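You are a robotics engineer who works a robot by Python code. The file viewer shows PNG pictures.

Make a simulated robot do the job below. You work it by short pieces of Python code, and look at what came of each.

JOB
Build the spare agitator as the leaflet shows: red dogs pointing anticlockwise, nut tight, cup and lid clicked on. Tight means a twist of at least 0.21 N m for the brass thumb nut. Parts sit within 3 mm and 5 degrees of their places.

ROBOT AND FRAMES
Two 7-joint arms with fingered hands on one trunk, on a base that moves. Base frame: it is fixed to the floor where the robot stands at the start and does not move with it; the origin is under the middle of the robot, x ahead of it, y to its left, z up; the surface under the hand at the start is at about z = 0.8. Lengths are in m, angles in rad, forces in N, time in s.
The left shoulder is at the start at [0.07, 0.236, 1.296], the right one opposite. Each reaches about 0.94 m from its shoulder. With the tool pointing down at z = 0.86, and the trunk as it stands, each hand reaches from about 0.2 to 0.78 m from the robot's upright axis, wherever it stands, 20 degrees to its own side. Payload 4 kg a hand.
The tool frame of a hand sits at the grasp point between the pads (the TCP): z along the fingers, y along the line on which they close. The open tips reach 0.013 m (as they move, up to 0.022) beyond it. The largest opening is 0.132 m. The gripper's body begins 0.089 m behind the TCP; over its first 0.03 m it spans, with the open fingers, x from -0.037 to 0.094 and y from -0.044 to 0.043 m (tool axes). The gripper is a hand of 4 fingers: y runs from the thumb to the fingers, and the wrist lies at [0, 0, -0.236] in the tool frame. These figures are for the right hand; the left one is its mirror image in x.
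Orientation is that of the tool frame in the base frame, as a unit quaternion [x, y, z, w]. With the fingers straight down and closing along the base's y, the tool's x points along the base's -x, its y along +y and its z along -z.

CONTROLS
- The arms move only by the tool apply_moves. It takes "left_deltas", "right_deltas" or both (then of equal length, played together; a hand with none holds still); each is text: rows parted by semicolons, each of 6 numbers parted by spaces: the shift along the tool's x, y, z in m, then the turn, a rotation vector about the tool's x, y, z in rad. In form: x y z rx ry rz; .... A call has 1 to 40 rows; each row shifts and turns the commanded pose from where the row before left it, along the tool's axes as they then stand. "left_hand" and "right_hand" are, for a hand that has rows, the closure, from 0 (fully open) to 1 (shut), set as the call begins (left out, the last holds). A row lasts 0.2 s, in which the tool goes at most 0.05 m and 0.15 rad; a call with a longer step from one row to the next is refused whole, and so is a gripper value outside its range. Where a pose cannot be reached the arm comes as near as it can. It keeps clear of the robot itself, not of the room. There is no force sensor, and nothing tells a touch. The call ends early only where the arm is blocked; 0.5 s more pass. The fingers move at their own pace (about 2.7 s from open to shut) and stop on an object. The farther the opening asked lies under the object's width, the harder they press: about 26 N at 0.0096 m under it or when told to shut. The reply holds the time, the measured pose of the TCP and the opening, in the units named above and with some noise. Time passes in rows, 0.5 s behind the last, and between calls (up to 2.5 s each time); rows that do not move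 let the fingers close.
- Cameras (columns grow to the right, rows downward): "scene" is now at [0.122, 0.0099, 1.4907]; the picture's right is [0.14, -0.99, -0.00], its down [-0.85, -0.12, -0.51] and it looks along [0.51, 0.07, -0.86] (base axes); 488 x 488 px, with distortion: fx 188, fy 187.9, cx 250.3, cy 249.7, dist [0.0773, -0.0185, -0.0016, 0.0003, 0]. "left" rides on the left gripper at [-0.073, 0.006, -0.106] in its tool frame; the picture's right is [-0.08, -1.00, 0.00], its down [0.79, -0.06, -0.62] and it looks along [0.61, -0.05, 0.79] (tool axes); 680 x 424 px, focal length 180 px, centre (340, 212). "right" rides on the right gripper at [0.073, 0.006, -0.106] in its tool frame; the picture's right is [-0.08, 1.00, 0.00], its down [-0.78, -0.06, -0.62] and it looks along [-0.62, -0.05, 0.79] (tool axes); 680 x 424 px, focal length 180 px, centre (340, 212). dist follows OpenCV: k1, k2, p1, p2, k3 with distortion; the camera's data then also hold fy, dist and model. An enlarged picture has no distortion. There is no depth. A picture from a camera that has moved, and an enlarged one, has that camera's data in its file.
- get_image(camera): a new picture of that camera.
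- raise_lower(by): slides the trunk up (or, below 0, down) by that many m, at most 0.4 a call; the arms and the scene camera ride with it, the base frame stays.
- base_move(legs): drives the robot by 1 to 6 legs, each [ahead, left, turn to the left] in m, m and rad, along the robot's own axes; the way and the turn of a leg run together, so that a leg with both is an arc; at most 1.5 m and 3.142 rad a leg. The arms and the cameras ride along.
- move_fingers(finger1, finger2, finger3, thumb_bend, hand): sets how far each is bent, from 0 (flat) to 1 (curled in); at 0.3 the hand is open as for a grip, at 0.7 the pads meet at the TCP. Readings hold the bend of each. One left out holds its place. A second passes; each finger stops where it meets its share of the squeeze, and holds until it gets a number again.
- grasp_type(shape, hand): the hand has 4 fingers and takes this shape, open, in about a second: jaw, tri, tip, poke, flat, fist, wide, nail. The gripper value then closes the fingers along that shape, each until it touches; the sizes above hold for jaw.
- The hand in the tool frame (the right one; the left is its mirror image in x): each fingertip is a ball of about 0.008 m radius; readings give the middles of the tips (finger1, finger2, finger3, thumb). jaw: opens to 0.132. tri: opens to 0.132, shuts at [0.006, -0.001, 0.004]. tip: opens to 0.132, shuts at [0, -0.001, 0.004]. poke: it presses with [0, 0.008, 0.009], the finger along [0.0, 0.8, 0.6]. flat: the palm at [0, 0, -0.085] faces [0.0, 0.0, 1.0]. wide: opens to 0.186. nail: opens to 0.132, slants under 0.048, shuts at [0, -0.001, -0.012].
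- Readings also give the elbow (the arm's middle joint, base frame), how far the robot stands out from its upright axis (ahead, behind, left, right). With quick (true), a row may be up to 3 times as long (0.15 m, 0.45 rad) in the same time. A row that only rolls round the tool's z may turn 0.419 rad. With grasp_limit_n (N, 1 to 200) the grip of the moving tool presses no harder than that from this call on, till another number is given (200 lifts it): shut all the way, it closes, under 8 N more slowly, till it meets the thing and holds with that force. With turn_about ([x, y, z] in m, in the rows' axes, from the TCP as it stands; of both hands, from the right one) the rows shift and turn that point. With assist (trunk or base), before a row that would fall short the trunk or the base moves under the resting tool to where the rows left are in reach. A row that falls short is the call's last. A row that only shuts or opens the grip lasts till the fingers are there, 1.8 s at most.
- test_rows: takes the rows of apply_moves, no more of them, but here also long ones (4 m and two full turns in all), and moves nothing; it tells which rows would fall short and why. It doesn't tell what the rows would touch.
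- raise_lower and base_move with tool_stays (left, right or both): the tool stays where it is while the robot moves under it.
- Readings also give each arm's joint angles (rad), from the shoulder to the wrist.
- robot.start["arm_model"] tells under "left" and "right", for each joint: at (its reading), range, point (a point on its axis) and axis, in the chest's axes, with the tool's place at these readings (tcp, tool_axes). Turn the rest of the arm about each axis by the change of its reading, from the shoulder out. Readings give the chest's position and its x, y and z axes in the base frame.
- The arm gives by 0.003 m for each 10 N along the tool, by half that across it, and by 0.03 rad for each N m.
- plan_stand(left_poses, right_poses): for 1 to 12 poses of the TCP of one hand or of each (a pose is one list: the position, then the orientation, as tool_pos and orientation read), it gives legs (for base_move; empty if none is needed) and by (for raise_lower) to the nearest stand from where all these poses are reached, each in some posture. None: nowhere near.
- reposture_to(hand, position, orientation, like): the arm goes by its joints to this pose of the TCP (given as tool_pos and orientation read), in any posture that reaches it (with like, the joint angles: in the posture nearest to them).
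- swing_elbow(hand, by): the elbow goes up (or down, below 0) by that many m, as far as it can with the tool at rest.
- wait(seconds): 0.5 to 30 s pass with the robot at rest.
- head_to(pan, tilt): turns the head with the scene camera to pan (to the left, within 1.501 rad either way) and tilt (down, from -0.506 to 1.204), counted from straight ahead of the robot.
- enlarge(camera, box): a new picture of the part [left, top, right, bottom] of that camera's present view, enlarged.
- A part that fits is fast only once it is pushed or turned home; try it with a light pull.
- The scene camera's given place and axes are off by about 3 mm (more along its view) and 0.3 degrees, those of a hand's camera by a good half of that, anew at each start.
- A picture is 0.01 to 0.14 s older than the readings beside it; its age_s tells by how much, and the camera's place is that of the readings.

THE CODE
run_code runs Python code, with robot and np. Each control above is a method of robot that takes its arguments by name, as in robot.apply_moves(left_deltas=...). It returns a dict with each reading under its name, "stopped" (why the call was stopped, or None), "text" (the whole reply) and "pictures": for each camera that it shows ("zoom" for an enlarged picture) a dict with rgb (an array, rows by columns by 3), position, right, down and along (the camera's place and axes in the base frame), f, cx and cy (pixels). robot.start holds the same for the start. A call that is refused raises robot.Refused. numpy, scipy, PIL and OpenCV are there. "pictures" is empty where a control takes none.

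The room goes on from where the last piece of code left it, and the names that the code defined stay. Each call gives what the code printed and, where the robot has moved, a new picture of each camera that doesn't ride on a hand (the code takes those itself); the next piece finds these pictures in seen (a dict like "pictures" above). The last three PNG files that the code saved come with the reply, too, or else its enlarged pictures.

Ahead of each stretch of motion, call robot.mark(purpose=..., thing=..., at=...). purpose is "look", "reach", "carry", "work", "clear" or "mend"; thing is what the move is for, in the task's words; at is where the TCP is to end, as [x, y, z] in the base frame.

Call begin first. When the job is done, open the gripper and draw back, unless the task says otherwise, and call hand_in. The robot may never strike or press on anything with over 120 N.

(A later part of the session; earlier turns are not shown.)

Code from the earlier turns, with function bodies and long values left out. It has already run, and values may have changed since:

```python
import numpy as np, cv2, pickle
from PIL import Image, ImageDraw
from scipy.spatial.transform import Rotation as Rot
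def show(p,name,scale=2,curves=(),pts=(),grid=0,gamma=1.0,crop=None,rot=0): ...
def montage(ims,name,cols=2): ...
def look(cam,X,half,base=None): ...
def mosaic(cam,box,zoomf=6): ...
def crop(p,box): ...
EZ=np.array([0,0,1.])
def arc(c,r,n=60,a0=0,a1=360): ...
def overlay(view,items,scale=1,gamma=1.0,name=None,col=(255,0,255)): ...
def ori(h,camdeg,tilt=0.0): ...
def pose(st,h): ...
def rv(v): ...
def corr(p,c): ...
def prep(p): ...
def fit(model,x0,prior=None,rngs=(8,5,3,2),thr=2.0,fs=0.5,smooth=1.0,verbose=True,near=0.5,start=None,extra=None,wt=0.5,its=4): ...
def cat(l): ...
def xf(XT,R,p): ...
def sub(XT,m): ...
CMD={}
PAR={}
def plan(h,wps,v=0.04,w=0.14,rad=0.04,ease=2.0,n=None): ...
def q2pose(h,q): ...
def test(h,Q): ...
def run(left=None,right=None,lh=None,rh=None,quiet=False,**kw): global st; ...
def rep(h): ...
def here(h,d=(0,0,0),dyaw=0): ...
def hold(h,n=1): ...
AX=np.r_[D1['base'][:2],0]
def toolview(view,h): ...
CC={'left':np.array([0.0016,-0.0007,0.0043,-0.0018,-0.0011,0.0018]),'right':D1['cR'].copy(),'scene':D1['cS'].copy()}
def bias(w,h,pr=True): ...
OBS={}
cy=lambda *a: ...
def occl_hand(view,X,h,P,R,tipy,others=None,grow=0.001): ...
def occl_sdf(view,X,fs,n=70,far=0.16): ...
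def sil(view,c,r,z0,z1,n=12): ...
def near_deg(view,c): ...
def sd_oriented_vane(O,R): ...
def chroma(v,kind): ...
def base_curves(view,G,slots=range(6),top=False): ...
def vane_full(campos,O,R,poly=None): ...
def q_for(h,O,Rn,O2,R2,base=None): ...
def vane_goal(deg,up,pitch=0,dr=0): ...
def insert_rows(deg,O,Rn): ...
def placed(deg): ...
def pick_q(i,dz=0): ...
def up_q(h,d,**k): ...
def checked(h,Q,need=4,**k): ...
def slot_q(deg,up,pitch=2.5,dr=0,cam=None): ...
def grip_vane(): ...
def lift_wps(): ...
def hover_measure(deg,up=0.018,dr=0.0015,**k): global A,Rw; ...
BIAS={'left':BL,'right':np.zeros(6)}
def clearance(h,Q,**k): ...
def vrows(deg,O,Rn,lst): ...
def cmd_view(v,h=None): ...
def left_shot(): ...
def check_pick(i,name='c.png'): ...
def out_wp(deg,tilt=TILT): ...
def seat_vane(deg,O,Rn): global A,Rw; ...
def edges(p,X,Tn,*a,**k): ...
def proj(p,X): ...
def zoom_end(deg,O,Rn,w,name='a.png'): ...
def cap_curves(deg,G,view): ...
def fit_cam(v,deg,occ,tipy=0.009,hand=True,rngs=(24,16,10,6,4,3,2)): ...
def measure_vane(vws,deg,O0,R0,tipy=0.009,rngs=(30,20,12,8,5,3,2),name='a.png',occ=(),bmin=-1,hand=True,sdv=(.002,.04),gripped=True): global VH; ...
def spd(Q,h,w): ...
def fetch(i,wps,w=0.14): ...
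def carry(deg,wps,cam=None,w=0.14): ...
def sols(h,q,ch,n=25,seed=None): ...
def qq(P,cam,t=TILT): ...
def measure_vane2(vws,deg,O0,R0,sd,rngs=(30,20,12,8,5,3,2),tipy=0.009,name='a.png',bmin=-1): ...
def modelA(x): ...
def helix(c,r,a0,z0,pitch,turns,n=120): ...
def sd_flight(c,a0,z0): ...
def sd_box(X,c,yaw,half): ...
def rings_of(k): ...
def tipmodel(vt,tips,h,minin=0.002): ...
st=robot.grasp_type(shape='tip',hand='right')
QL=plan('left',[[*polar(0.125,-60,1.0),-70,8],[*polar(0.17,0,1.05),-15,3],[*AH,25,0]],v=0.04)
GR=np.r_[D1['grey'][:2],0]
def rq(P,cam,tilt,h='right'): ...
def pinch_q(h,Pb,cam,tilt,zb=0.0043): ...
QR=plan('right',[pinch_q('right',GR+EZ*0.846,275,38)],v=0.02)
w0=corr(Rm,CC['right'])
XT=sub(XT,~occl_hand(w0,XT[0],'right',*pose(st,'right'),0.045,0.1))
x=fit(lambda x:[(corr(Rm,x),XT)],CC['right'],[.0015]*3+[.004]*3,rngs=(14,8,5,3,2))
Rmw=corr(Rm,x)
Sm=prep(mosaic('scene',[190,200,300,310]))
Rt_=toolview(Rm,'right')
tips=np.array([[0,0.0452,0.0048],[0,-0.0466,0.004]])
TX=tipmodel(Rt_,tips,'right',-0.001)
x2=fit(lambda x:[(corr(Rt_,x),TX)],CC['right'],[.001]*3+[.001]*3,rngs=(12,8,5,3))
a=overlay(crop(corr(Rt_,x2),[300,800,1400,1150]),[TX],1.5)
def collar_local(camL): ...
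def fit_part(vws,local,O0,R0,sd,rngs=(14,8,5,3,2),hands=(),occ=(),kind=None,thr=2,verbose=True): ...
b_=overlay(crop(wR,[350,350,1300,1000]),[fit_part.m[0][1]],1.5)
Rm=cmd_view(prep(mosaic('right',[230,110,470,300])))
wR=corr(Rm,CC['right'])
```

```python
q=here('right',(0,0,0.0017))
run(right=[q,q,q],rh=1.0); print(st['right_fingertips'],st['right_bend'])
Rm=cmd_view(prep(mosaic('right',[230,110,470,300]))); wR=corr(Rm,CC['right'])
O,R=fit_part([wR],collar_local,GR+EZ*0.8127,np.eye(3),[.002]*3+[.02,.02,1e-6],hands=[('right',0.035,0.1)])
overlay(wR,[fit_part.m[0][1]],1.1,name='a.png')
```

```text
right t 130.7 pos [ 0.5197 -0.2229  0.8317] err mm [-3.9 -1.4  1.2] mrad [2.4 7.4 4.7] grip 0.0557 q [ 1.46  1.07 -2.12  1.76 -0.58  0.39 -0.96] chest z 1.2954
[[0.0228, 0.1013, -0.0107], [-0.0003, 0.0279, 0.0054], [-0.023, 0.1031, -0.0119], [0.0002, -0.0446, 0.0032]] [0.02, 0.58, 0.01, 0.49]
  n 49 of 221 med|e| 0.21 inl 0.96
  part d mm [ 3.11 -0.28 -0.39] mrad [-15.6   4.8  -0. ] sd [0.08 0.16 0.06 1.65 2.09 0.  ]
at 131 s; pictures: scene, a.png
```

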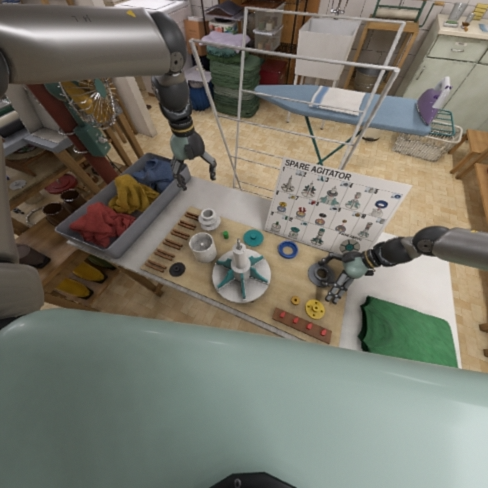

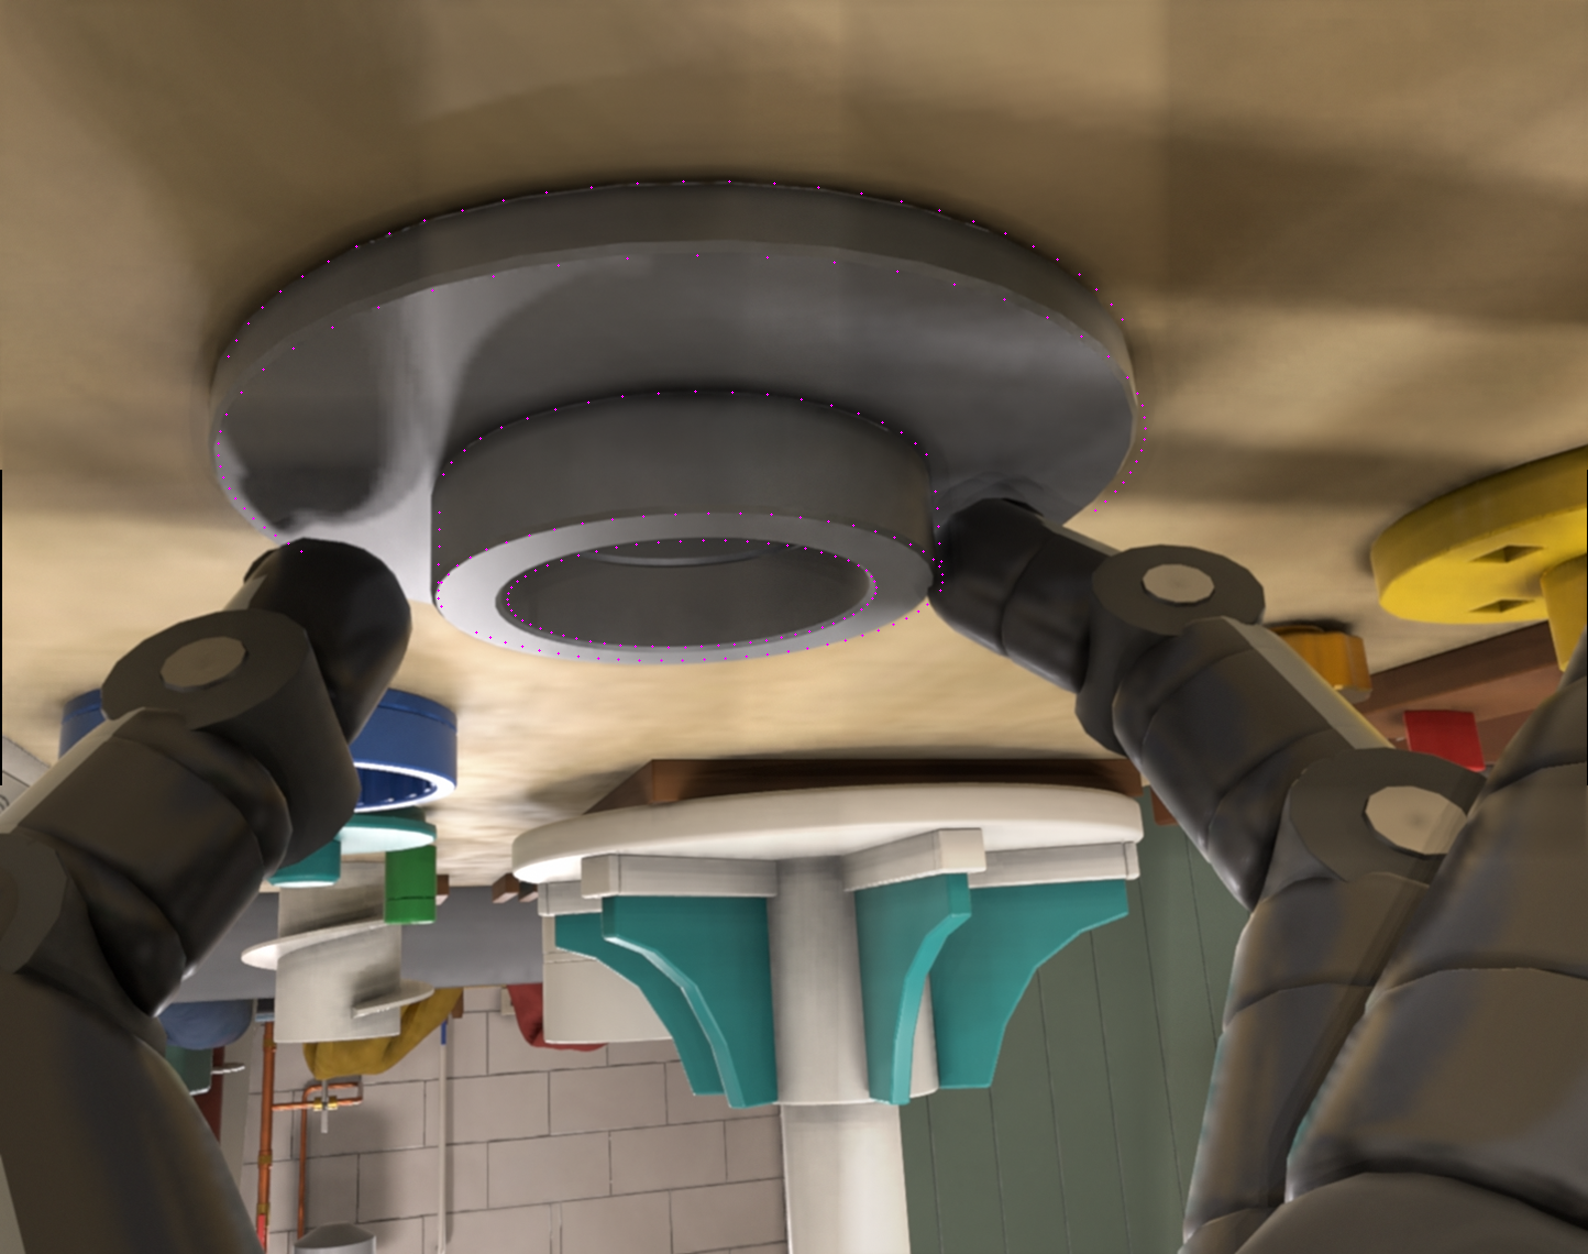

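```python
st=robot.wait(seconds=0.5); rep('right'); print(st['right_fingertips'],st['right_bend'])
Rm=cmd_view(prep(mosaic('right',[230,110,470,300]))); wR=corr(Rm,CC['right'])
O,R=fit_part([wR],collar_local,GR+EZ*0.8127+[0.007,0.0005,0],np.eye(3),[.003]*3+[.03,.03,1e-6],hands=[('right',0.035,0.1)],rngs=(30,20,14,8,5,3,2))
overlay(wR,[fit_part.m[0][1]],1.1,name='a.png')
```

```text
right t 131.2 pos [ 0.5228 -0.2216  0.8324] err mm [-0.8 -0.1  1.9] mrad [ 1.  -2.4  2.8] grip 0.049 q [ 1.46  1.08 -2.12  1.77 -0.57  0.39 -0.96] chest z 1.2955
[[0.0237, 0.0934, -0.0035], [-0.0005, 0.0245, 0.0042], [-0.023, 0.0936, -0.0054], [0.0001, -0.0399, 0.003]] [0.12, 0.6, 0.1, 0.51]
  n 76 of 217 med|e| 0.21 inl 0.99
  part d mm [-0.85 -0.13 -0.26] mrad [-11.2   5.9  -0. ] sd [0.03 0.1  0.04 1.19 1.22 0.  ]
at 131 s; pictures: scene, a.png
```

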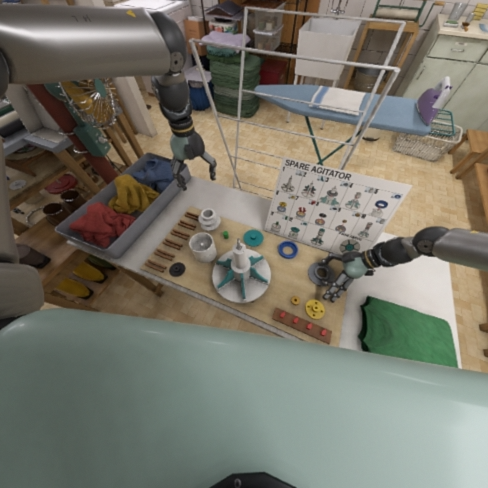

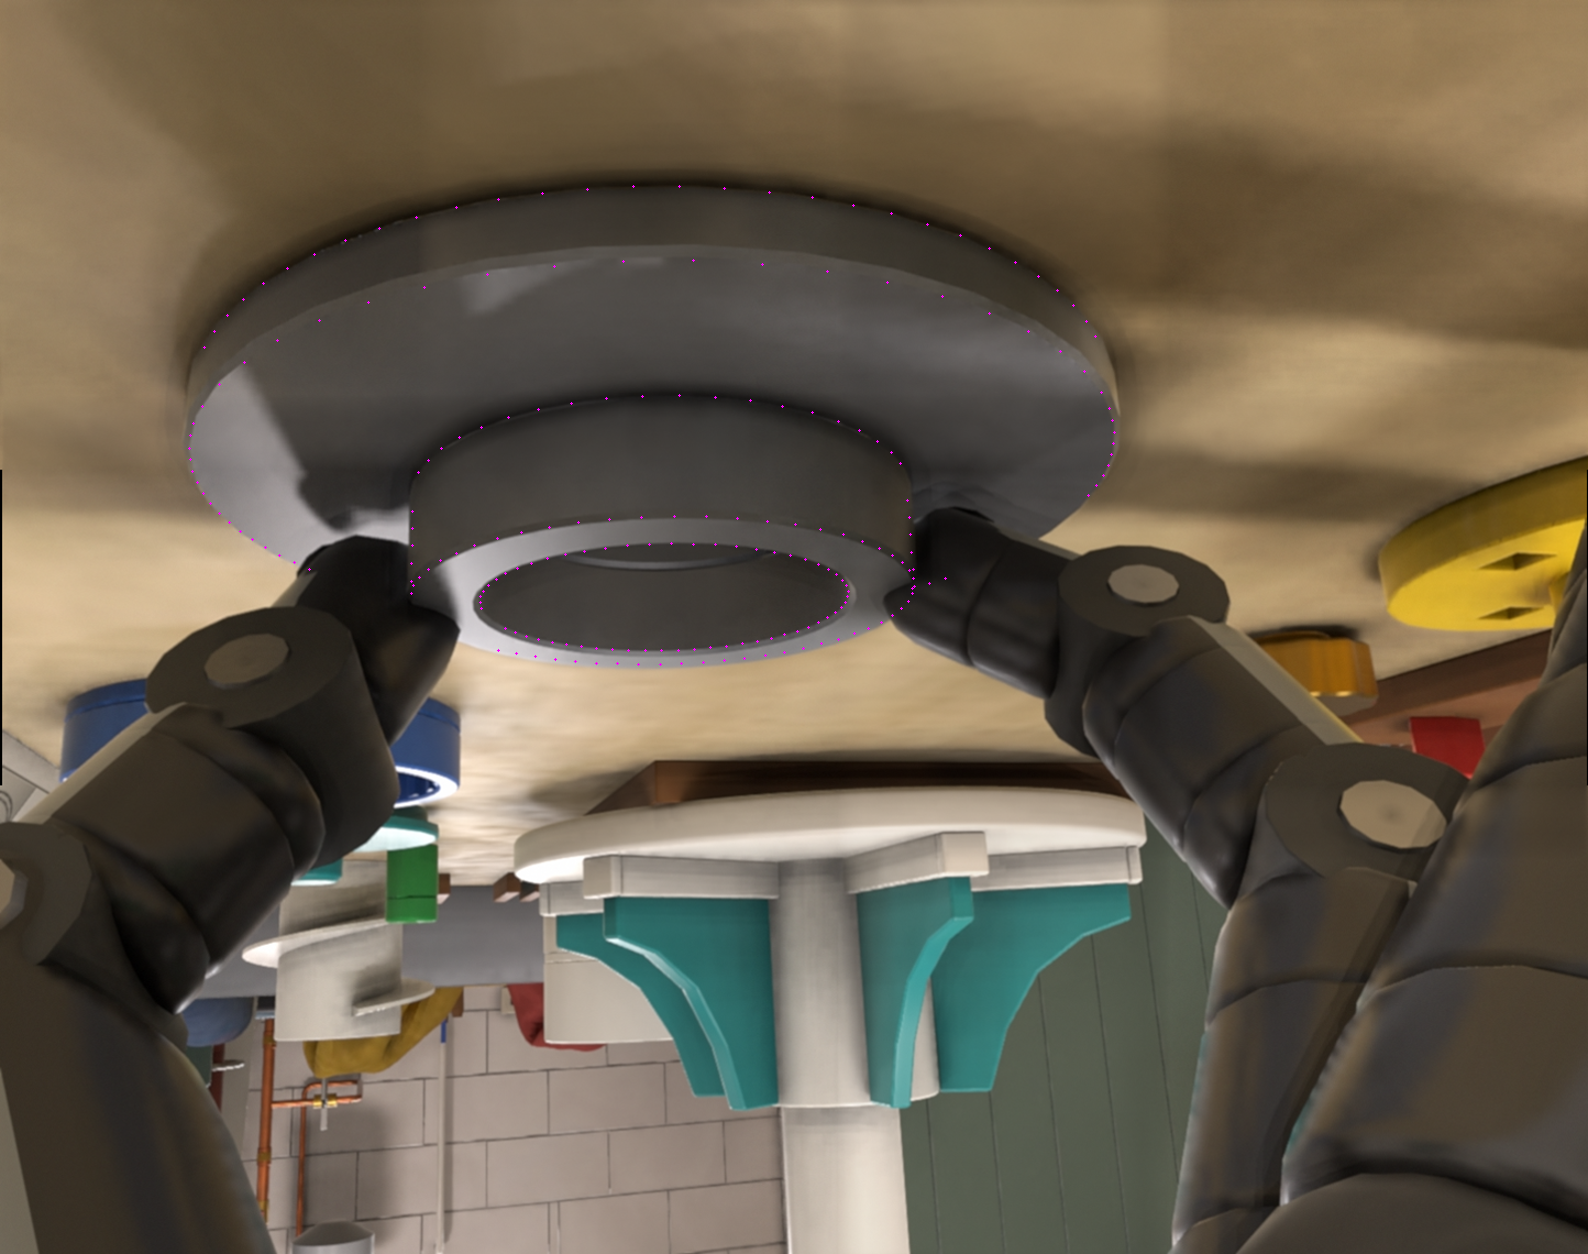

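```python
def in_hand(h,O,R):
    P,Rt=CMD[h]; P=P+BIAS[h][:3]; Rt=rv(BIAS[h][3:])@Rt; return Rt.T@(O-P),Rt.T@R
def from_hand(h,H,q=None):
    P,Rt=CMD[h] if q is None else q2pose(h,q); P=P+BIAS[h][:3]; Rt=rv(BIAS[h][3:])@Rt; return P+Rt@H[0],Rt@H[1]
H=in_hand('right',O,R); print(H[0])
robot.mark(purpose='carry',thing='grey collar onto the shaft',at=list(AX+EZ*0.935))
run(right=plan('right',[here('right',(0,0,0.015))],v=0.008)); print(st['right_fingertips'])
Rm=cmd_view(prep(mosaic('right',[230,110,470,300]))); wR=corr(Rm,CC['right'])
O,R=fit_part([wR],collar_local,*from_hand('right',H),[.003]*3+[.03,.03,1e-6],hands=[('right',0.035,0.1)],rngs=(20,14,8,5,3,2))
H=in_hand('right',O,R); print(H[0],R[:,2])
overlay(wR,[fit_part.m[0][1]],1.1,name='a.png')
```

```text
[ 0.0109 -0.0062  0.018 ]
right t 132.3 pos [ 0.5216 -0.2221  0.8461] err mm [-2.  -0.6  0.6] mrad [ 0.8  2.1 -1.6] grip 0.0486 q [ 1.49  1.1  -2.11  1.8  -0.61  0.39 -0.95] chest z 1.2955
[[0.0236, 0.0794, 0.0037], [-0.0002, 0.0258, 0.0039], [-0.0238, 0.0838, 0.0016], [0.0001, -0.039, 0.0039]]
  n 77 of 219 med|e| 0.23 inl 0.99
  part d mm [-0.69 -0.46 -0.04] mrad [-5.  -2.1  0. ] sd [0.04 0.12 0.04 1.33 1.05 0.  ]
[ 0.0113 -0.0054  0.0178] [0.0039 0.0162 0.9999]
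at 132 s; pictures: scene, a.png
```

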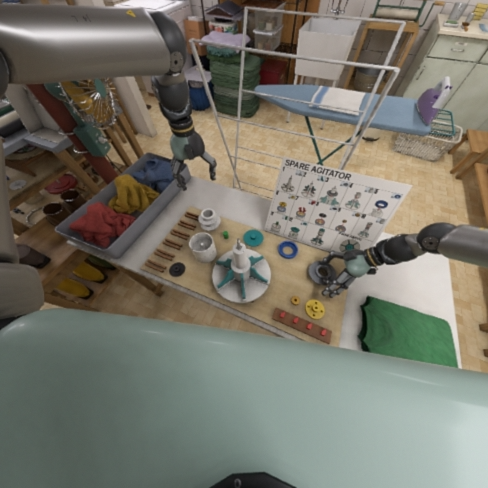

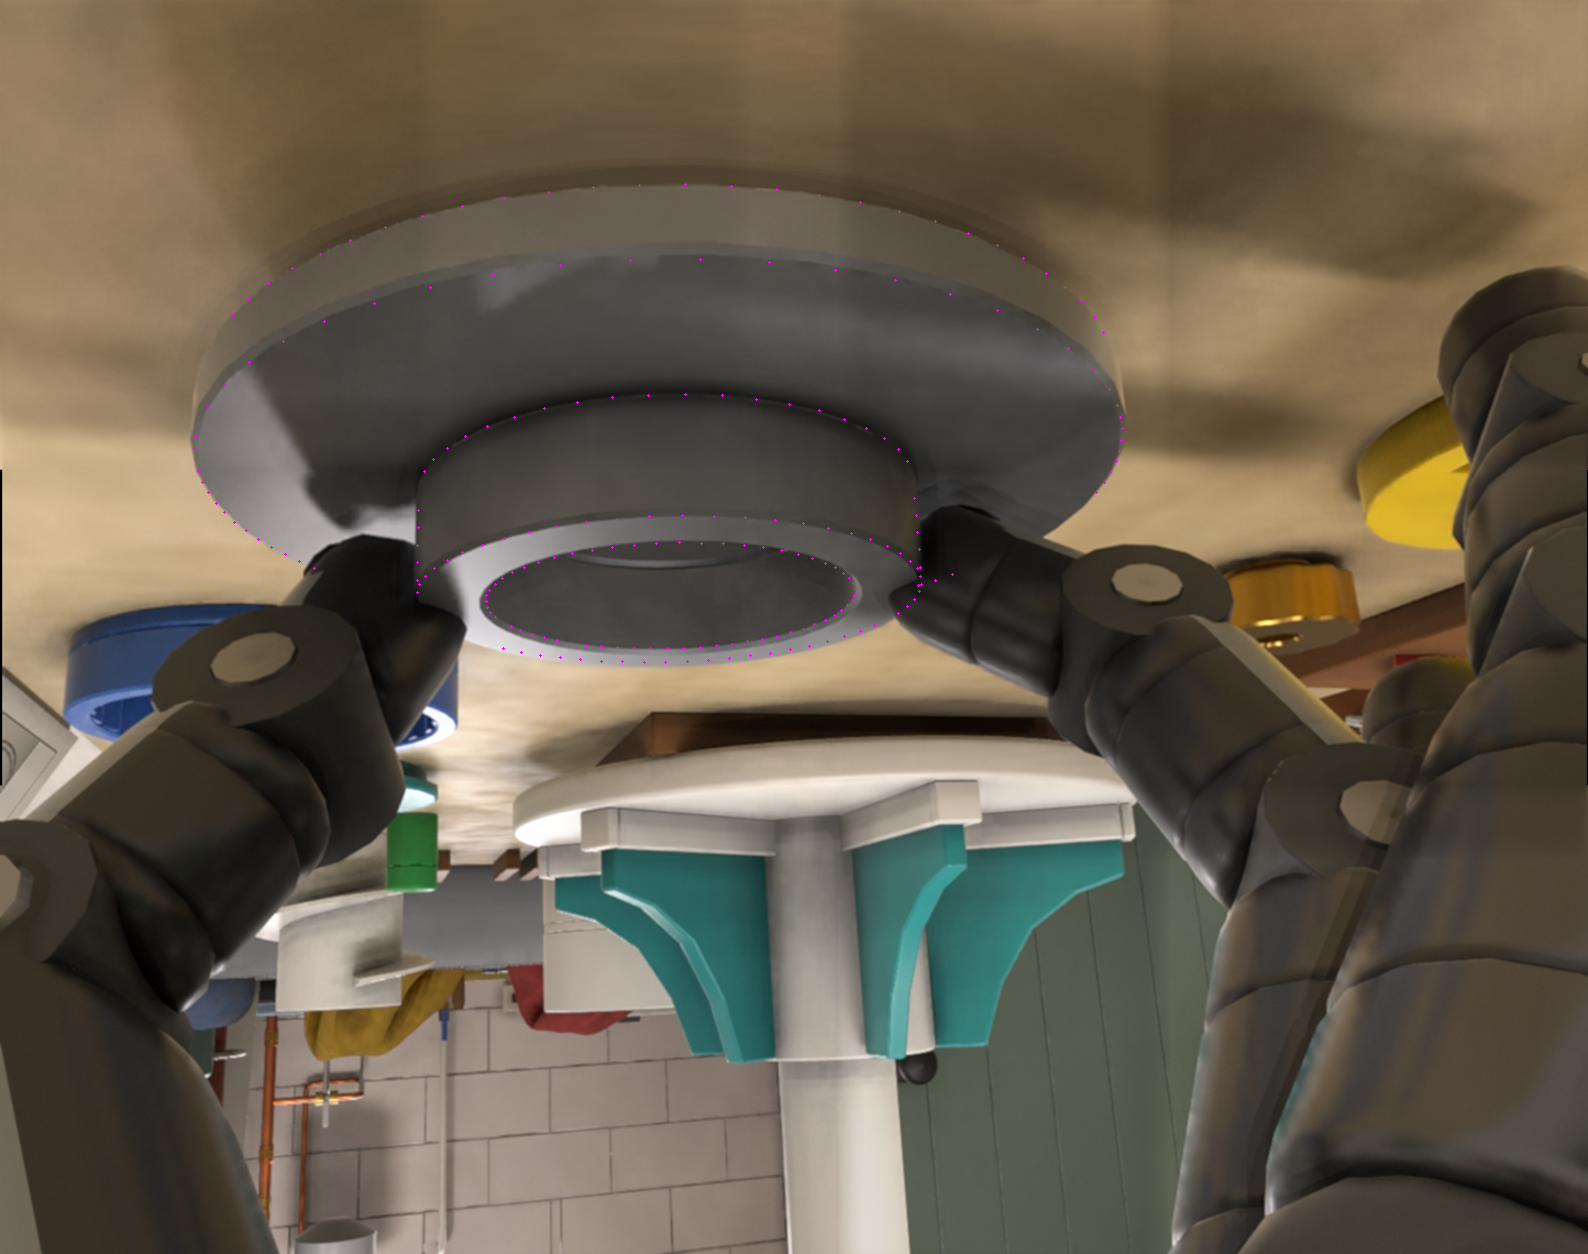

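```python
print(st['right_bend'])
st=robot.wait(seconds=1.0); print(st['right_fingertips'],st['right_bend'],st['right_grip_width'])
```

```text
[0.25, 0.6, 0.21, 0.52]
[[0.0229, 0.0784, 0.0029], [-0.0002, 0.0258, 0.0039], [-0.0229, 0.0819, 0.0018], [0.0001, -0.039, 0.0039]] [0.27, 0.6, 0.22, 0.52] 0.0486
at 133 s; pictures: scene
```

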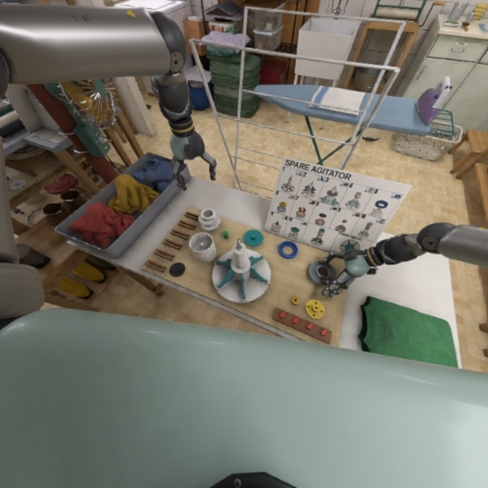

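```python
import inspect
import dis
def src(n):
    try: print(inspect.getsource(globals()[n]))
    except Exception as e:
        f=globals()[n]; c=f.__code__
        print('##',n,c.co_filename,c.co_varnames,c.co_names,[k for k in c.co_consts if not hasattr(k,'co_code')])
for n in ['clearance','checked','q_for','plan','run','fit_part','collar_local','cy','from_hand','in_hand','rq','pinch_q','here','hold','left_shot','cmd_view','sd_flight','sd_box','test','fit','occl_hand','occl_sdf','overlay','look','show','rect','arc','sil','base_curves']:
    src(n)
```

```text
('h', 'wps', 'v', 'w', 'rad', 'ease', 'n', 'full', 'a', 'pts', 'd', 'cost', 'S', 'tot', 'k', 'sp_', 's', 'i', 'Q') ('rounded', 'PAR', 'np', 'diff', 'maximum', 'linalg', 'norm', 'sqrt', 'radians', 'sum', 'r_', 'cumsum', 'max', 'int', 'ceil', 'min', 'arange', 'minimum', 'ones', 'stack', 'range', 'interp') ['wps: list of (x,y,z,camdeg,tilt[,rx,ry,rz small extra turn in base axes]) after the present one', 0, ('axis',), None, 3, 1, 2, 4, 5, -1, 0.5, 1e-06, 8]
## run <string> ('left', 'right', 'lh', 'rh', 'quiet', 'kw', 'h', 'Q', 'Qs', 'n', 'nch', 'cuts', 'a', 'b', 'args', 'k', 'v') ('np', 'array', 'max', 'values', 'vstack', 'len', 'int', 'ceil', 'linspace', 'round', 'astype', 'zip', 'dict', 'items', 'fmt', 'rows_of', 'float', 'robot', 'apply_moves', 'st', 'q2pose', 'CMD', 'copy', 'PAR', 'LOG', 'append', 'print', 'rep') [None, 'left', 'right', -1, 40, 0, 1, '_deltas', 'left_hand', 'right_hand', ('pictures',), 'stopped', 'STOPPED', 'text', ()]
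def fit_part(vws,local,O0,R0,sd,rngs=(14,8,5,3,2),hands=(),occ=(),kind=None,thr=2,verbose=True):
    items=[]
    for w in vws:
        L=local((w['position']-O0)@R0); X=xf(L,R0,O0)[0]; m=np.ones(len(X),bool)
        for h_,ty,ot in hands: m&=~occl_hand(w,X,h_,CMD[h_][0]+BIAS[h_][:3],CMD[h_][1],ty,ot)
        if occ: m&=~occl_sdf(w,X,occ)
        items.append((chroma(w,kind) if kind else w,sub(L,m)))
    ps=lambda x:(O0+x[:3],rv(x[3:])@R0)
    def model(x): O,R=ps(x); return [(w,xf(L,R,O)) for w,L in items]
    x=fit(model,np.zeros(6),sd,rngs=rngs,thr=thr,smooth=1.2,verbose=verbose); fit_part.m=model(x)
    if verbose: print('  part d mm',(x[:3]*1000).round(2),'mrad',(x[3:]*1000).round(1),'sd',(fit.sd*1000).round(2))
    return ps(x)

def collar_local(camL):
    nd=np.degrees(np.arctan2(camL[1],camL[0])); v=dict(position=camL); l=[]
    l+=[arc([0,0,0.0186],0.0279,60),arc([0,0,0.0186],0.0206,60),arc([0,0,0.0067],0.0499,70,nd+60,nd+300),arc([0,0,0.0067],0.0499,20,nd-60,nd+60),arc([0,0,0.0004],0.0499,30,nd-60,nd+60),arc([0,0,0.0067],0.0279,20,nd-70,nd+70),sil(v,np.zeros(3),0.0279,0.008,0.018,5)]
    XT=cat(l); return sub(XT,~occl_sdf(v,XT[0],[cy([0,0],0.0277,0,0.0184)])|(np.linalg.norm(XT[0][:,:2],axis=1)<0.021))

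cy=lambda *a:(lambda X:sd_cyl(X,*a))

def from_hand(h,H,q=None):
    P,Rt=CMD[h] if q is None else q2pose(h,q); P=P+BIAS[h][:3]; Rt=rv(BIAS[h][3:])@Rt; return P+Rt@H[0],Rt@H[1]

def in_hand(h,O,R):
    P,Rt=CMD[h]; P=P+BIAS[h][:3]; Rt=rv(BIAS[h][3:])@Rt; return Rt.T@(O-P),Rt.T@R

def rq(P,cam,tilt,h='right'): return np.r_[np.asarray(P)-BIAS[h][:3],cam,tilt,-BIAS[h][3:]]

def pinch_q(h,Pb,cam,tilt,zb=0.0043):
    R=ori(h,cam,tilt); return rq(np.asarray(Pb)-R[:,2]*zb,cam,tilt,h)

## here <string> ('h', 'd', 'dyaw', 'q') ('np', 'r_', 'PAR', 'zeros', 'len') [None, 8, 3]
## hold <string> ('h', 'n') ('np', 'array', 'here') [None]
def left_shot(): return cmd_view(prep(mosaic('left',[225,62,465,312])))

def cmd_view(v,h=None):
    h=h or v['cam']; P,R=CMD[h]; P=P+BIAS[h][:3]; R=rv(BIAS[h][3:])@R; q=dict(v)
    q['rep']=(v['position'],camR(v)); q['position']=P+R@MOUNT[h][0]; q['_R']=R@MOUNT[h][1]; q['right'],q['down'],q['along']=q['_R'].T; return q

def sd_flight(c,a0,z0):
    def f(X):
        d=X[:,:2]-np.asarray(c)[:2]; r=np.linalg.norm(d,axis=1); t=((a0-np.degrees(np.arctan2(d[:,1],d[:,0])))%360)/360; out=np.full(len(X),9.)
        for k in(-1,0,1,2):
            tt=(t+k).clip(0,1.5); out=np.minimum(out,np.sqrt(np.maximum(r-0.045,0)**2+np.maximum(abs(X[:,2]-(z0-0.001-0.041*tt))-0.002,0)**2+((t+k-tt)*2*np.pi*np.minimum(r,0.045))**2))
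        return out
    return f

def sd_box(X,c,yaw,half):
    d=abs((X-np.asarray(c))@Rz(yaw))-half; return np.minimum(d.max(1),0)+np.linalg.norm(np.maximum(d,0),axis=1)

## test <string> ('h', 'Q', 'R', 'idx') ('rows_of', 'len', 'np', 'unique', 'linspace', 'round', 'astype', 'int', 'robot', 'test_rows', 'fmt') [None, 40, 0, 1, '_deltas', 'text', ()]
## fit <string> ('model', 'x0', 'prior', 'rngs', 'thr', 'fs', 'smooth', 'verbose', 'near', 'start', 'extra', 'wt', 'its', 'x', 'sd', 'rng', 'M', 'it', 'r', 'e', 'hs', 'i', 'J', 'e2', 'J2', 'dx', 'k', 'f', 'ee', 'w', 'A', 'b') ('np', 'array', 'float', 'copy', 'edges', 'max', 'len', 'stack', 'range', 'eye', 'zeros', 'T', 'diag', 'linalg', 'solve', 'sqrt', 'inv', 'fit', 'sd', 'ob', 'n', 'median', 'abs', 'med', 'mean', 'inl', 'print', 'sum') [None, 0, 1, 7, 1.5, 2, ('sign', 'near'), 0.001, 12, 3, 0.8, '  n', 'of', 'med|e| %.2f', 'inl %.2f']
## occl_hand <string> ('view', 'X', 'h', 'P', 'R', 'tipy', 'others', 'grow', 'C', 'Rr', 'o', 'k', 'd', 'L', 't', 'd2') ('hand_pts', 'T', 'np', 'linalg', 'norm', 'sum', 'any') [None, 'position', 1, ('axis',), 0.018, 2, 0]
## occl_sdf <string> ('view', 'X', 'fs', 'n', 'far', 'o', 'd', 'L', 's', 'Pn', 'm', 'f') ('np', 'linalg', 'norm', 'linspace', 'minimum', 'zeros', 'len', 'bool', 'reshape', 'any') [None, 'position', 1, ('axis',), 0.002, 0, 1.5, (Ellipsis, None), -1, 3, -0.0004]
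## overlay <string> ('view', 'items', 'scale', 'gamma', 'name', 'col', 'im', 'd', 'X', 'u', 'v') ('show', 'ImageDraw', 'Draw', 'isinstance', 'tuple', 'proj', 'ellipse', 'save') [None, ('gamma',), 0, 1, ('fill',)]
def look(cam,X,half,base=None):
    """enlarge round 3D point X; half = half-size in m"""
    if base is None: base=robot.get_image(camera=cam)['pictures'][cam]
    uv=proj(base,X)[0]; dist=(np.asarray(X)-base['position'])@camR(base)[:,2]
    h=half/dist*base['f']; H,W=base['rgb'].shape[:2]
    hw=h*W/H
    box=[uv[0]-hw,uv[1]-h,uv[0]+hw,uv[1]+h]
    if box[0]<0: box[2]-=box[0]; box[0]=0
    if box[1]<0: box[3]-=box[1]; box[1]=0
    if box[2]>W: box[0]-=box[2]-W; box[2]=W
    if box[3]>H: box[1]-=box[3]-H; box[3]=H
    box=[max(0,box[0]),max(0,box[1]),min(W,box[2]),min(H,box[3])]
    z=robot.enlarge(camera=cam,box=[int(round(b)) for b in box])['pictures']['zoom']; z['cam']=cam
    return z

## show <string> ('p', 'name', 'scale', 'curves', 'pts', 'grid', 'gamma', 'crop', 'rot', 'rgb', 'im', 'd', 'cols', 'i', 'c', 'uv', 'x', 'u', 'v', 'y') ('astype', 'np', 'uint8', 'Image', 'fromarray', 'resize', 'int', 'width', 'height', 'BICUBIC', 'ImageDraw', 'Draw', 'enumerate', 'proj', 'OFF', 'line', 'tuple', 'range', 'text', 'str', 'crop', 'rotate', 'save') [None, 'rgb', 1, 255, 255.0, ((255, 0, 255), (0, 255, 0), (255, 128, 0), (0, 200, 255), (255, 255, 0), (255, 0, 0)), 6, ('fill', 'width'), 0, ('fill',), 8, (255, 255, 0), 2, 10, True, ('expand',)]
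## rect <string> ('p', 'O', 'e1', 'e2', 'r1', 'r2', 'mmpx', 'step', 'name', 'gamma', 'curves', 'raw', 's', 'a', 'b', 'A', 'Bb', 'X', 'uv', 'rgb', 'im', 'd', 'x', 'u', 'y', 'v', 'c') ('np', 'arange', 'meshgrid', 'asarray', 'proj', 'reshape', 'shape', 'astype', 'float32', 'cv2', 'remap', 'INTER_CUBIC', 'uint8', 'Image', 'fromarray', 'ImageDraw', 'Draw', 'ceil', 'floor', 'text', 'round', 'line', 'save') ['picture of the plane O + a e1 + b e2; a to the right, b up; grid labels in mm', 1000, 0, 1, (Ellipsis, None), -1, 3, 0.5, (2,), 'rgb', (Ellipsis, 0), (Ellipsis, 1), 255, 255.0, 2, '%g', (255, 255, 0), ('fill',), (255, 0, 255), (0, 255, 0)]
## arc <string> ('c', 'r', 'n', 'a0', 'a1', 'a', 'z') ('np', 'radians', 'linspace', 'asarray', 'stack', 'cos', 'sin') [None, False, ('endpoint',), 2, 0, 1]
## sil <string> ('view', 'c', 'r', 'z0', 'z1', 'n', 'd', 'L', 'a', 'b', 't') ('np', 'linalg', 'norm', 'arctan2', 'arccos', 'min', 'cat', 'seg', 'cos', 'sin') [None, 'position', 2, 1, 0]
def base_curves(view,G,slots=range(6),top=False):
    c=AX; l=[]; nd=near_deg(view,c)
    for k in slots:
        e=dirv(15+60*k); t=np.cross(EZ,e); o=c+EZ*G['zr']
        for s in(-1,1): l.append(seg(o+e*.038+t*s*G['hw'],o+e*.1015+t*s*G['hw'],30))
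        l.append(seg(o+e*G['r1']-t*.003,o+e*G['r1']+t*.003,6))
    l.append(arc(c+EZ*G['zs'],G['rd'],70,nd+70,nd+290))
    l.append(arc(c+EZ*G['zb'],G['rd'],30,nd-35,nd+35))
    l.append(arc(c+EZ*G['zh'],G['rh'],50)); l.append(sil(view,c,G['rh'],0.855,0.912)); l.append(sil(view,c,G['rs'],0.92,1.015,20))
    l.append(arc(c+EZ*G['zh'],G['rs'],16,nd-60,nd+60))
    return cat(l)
at 133 s; pictures: none, as the robot has not moved
```

```python
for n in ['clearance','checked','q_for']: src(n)
sc=robot.get_image(camera='scene')['pictures']['scene']
a=robot.enlarge(camera='scene',box=[140,140,360,360])['pictures']['zoom']
r=robot.get_image(camera='right')['pictures']['right']
l=robot.get_image(camera='left')['pictures']['left']
Image.fromarray(a['rgb'].astype(np.uint8)).save('a.png')
Image.fromarray(r['rgb'].astype(np.uint8)).resize((1360,848),Image.BICUBIC).save('b.png')
Image.fromarray(l['rgb'].astype(np.uint8)).resize((1360,848),Image.BICUBIC).save('c.png')
print(a['rgb'].shape)
```

```text
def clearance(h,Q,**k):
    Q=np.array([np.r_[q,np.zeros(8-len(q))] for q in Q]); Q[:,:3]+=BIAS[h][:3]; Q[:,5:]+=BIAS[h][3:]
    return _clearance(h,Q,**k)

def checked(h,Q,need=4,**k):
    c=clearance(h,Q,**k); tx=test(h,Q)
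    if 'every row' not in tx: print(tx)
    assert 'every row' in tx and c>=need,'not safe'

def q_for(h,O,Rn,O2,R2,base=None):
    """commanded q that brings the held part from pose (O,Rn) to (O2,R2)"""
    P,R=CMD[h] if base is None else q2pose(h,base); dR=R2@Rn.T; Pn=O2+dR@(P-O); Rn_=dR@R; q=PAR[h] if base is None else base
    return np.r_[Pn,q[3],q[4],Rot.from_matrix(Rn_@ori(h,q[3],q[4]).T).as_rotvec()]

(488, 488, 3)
at 133 s; pictures: a.png, b.png, c.png
```

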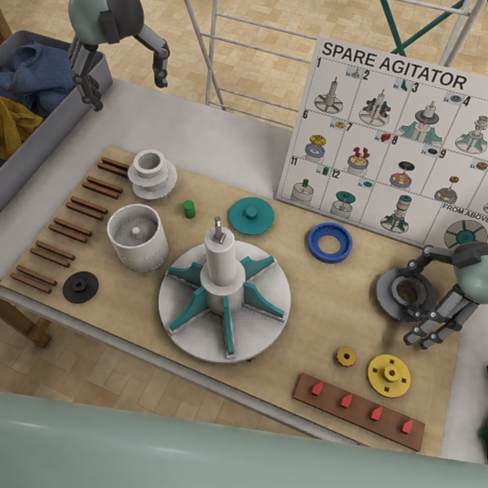

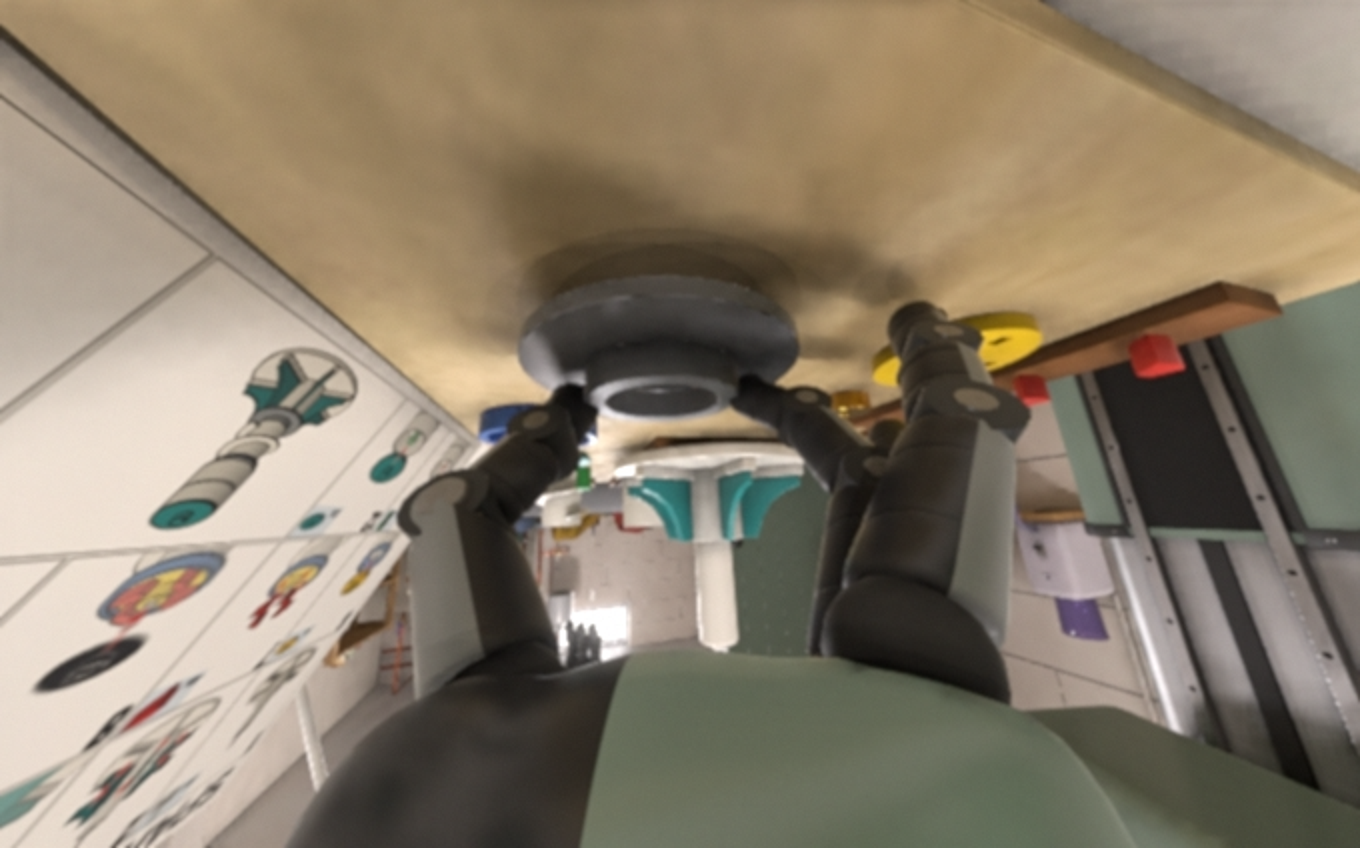

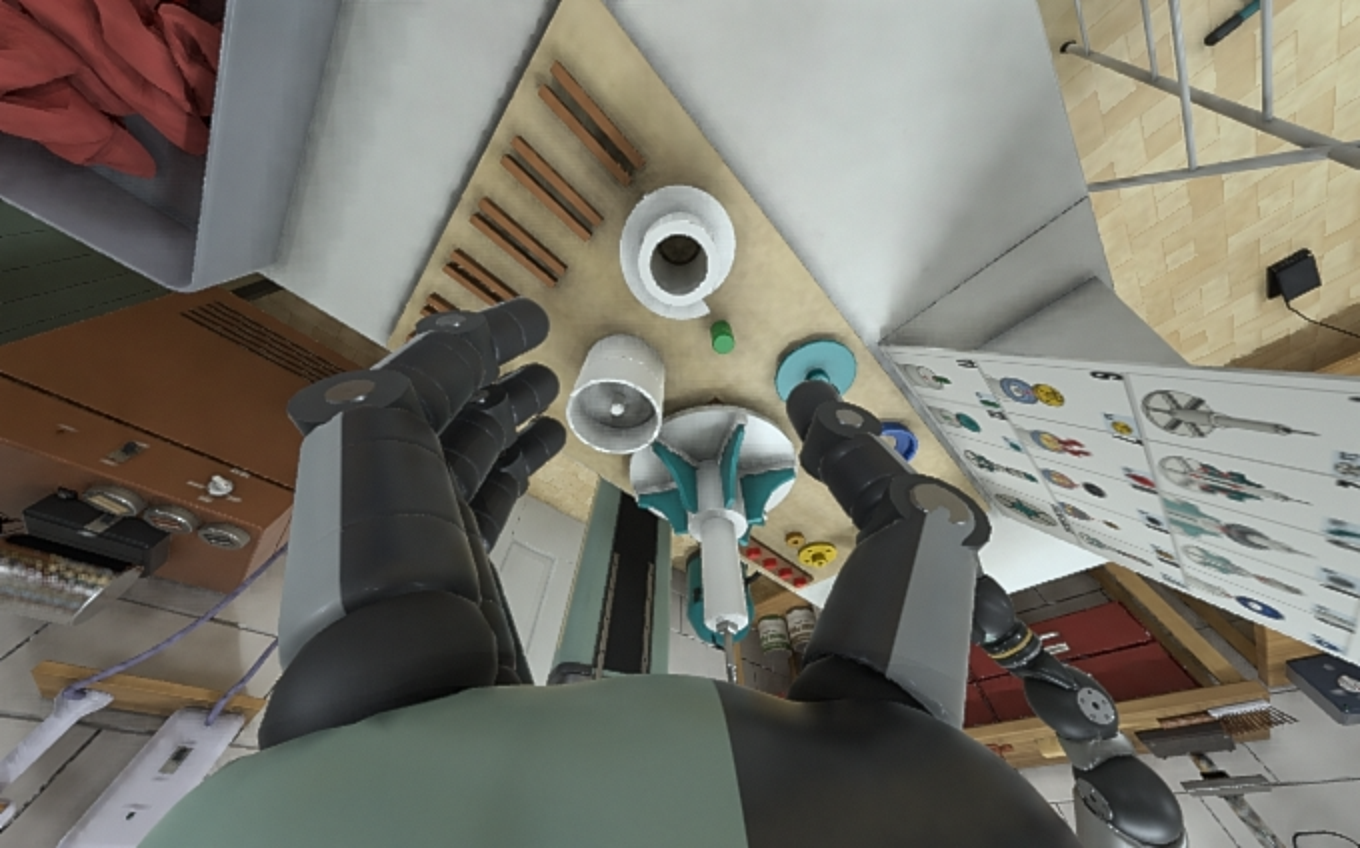

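```python
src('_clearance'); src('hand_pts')
O,R=from_hand('right',H); print(O,R, Rot.from_matrix(R).as_rotvec())
OBS.pop('grey',None); OBS.pop('greyboss',None)
def level(R):
    z=R[:,2]; ax=np.cross(z,EZ); return rv(ax)@R
R2=level(R)
def qc(z,dxy=(0,0),dcam=0):
    q=q_for('right',O,R,np.array([AX[0]+dxy[0],AX[1]+dxy[1],z]),R2); return q
print(AX, qc(1.085), qc(0.9152))
```

```text
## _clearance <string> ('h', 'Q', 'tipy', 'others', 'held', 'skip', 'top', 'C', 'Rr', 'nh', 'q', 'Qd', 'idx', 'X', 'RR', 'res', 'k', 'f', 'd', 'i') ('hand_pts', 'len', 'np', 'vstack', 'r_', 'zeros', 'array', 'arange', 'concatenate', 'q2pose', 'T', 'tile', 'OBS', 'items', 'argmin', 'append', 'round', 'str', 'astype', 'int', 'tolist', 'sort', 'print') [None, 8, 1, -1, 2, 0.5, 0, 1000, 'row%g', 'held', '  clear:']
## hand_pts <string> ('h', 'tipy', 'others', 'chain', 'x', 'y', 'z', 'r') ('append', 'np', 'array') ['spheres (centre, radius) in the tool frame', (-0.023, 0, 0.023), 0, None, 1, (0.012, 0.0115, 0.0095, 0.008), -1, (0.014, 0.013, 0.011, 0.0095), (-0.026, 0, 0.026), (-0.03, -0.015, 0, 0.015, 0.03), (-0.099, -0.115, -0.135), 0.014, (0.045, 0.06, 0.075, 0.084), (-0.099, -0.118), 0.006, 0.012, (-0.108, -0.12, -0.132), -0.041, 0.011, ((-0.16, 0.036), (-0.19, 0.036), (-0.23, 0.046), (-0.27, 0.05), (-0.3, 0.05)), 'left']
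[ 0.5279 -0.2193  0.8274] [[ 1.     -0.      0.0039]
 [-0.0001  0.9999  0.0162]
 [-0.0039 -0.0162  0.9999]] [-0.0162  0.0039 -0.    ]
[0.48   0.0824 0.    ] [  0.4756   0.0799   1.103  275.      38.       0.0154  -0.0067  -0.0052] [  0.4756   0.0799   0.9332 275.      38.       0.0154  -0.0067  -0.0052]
at 133 s; pictures: none, as the robot has not moved
```

```python
Lc=np.vstack([arc([0,0,0],0.05,24)[0],arc([0,0,0],0.0206,16)[0],arc([0,0,0],0.035,24)[0],arc([0,0,0.0186],0.028,16)[0]])
heldC=Lc@H[1].T+H[0]
q0=PAR['right'].copy(); qa=qc(1.088); qb=qc(1.028)
w1=q0.copy(); w1[2]=0.93; w1[0]-=0.005
w2=qa.copy(); w2[1]-=0.12; w2[0]+=0.01; w2[2]-=0.005
Q=plan('right',[w1,w2,qa,qb],v=0.04,rad=0.035)
print(len(Q)); print(np.round(Q[:,:3],3))
print(clearance('right',Q,tipy=0.033,others=0.078,held=heldC)); print(test('right',Q))
Q2=np.array([qc(z) for z in np.linspace(1.028,0.9152,12)])
print(clearance('right',Q2,tipy=0.033,others=0.078)); print(test('right',np.vstack([Q,Q2])))
```

```text
15
[[ 0.523 -0.221  0.855]
 [ 0.521 -0.221  0.884]
 [ 0.519 -0.217  0.921]
 [ 0.514 -0.197  0.953]
 [ 0.509 -0.17   0.979]
 [ 0.504 -0.142  1.005]
 [ 0.499 -0.115  1.031]
 [ 0.494 -0.087  1.057]
 [ 0.489 -0.059  1.082]
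 [ 0.485 -0.026  1.099]
 [ 0.481  0.012  1.103]
 [ 0.478  0.05   1.105]
 [ 0.476  0.078  1.084]
 [ 0.476  0.08   1.056]
 [ 0.476  0.08   1.046]]
  clear: [(np.float64(6.7), 'shaft', 'row14', 'held'), (np.float64(8.9), 'stud', 'row11.5', 'held'), (np.float64(10.6), 'square', 'row14', 'held'), (np.float64(19.1), 'board', 'row0', '[23, 78, 5]')]
6.7
every row is in reach
right fingertips at the last pose, as now bent (base frame): [[0.397, 0.057, 1.029], [0.447, 0.08, 1.044], [0.39, 0.091, 1.059], [0.512, 0.084, 1.045]]
  clear: [(np.float64(-1.0), 'shaft', 'row3', '[0, -34, 4]'), (np.float64(8.5), 'hub', 'row11', '[0, -34, 4]'), (np.float64(9.0), 'square', 'row2', '[0, -34, 4]'), (np.float64(10.4), 'vane195', 'row11', '[0, 33, 5]')]
-1.0
every row is in reach
right fingertips at the last pose, as now bent (base frame): [[0.397, 0.058, 0.916], [0.447, 0.08, 0.931], [0.39, 0.092, 0.947], [0.512, 0.085, 0.932]]
at 133 s; pictures: scene
```

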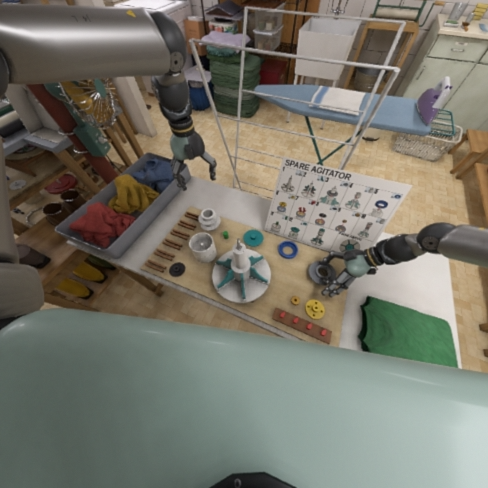

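```python
qa=qc(1.092); w2=qa.copy(); w2[1]-=0.12; w2[0]+=0.01; w2[2]-=0.005
Q=plan('right',[w1,w2,qa,qb],v=0.036,rad=0.035)
print(clearance('right',Q,tipy=0.033,others=0.078,held=heldC))
robot.mark(purpose='carry',thing='grey collar',at=[float(x) for x in qc(0.9152)[:3]])
run(right=np.vstack([Q,Q[-1:]]))
vs=prep(look('scene',np.r_[AX[:2],1.02],0.08)); 
vr=cmd_view(prep(mosaic('right',[230,90,450,330])))
vl=left_shot()
O,R=from_hand('right',H)
ims=[]
for v in (vs,vr,vl):
    L=collar_local((v['position']-O)@R)
    ims.append(overlay(v,[xf(L,R,O),arc(AX+EZ*1.0213,0.018),sil(v,AX,0.02,0.92,1.018)],scale=1))
for i,im in enumerate(ims): print(im.size); im.save('abc'[i]+'.png')
```

```text
clear: [(np.float64(6.7), 'shaft', 'row15', 'held'), (np.float64(10.6), 'square', 'row15', 'held'), (np.float64(10.8), 'stud', 'row12.5', 'held'), (np.float64(18.6), 'board', 'row0', '[23, 78, 5]')]
6.7
right t 137.6 pos [0.4719 0.0792 1.0468] err mm [-3.7 -0.7  0.8] mrad [-2.   6.4  2.9] grip 0.0484 q [ 1.77  0.56 -1.8   2.18 -0.69  0.08 -0.  ] chest z 1.2935
(488, 488)
(1325, 1440)
(1445, 1500)
at 138 s; pictures: scene, a.png, b.png, c.png
```

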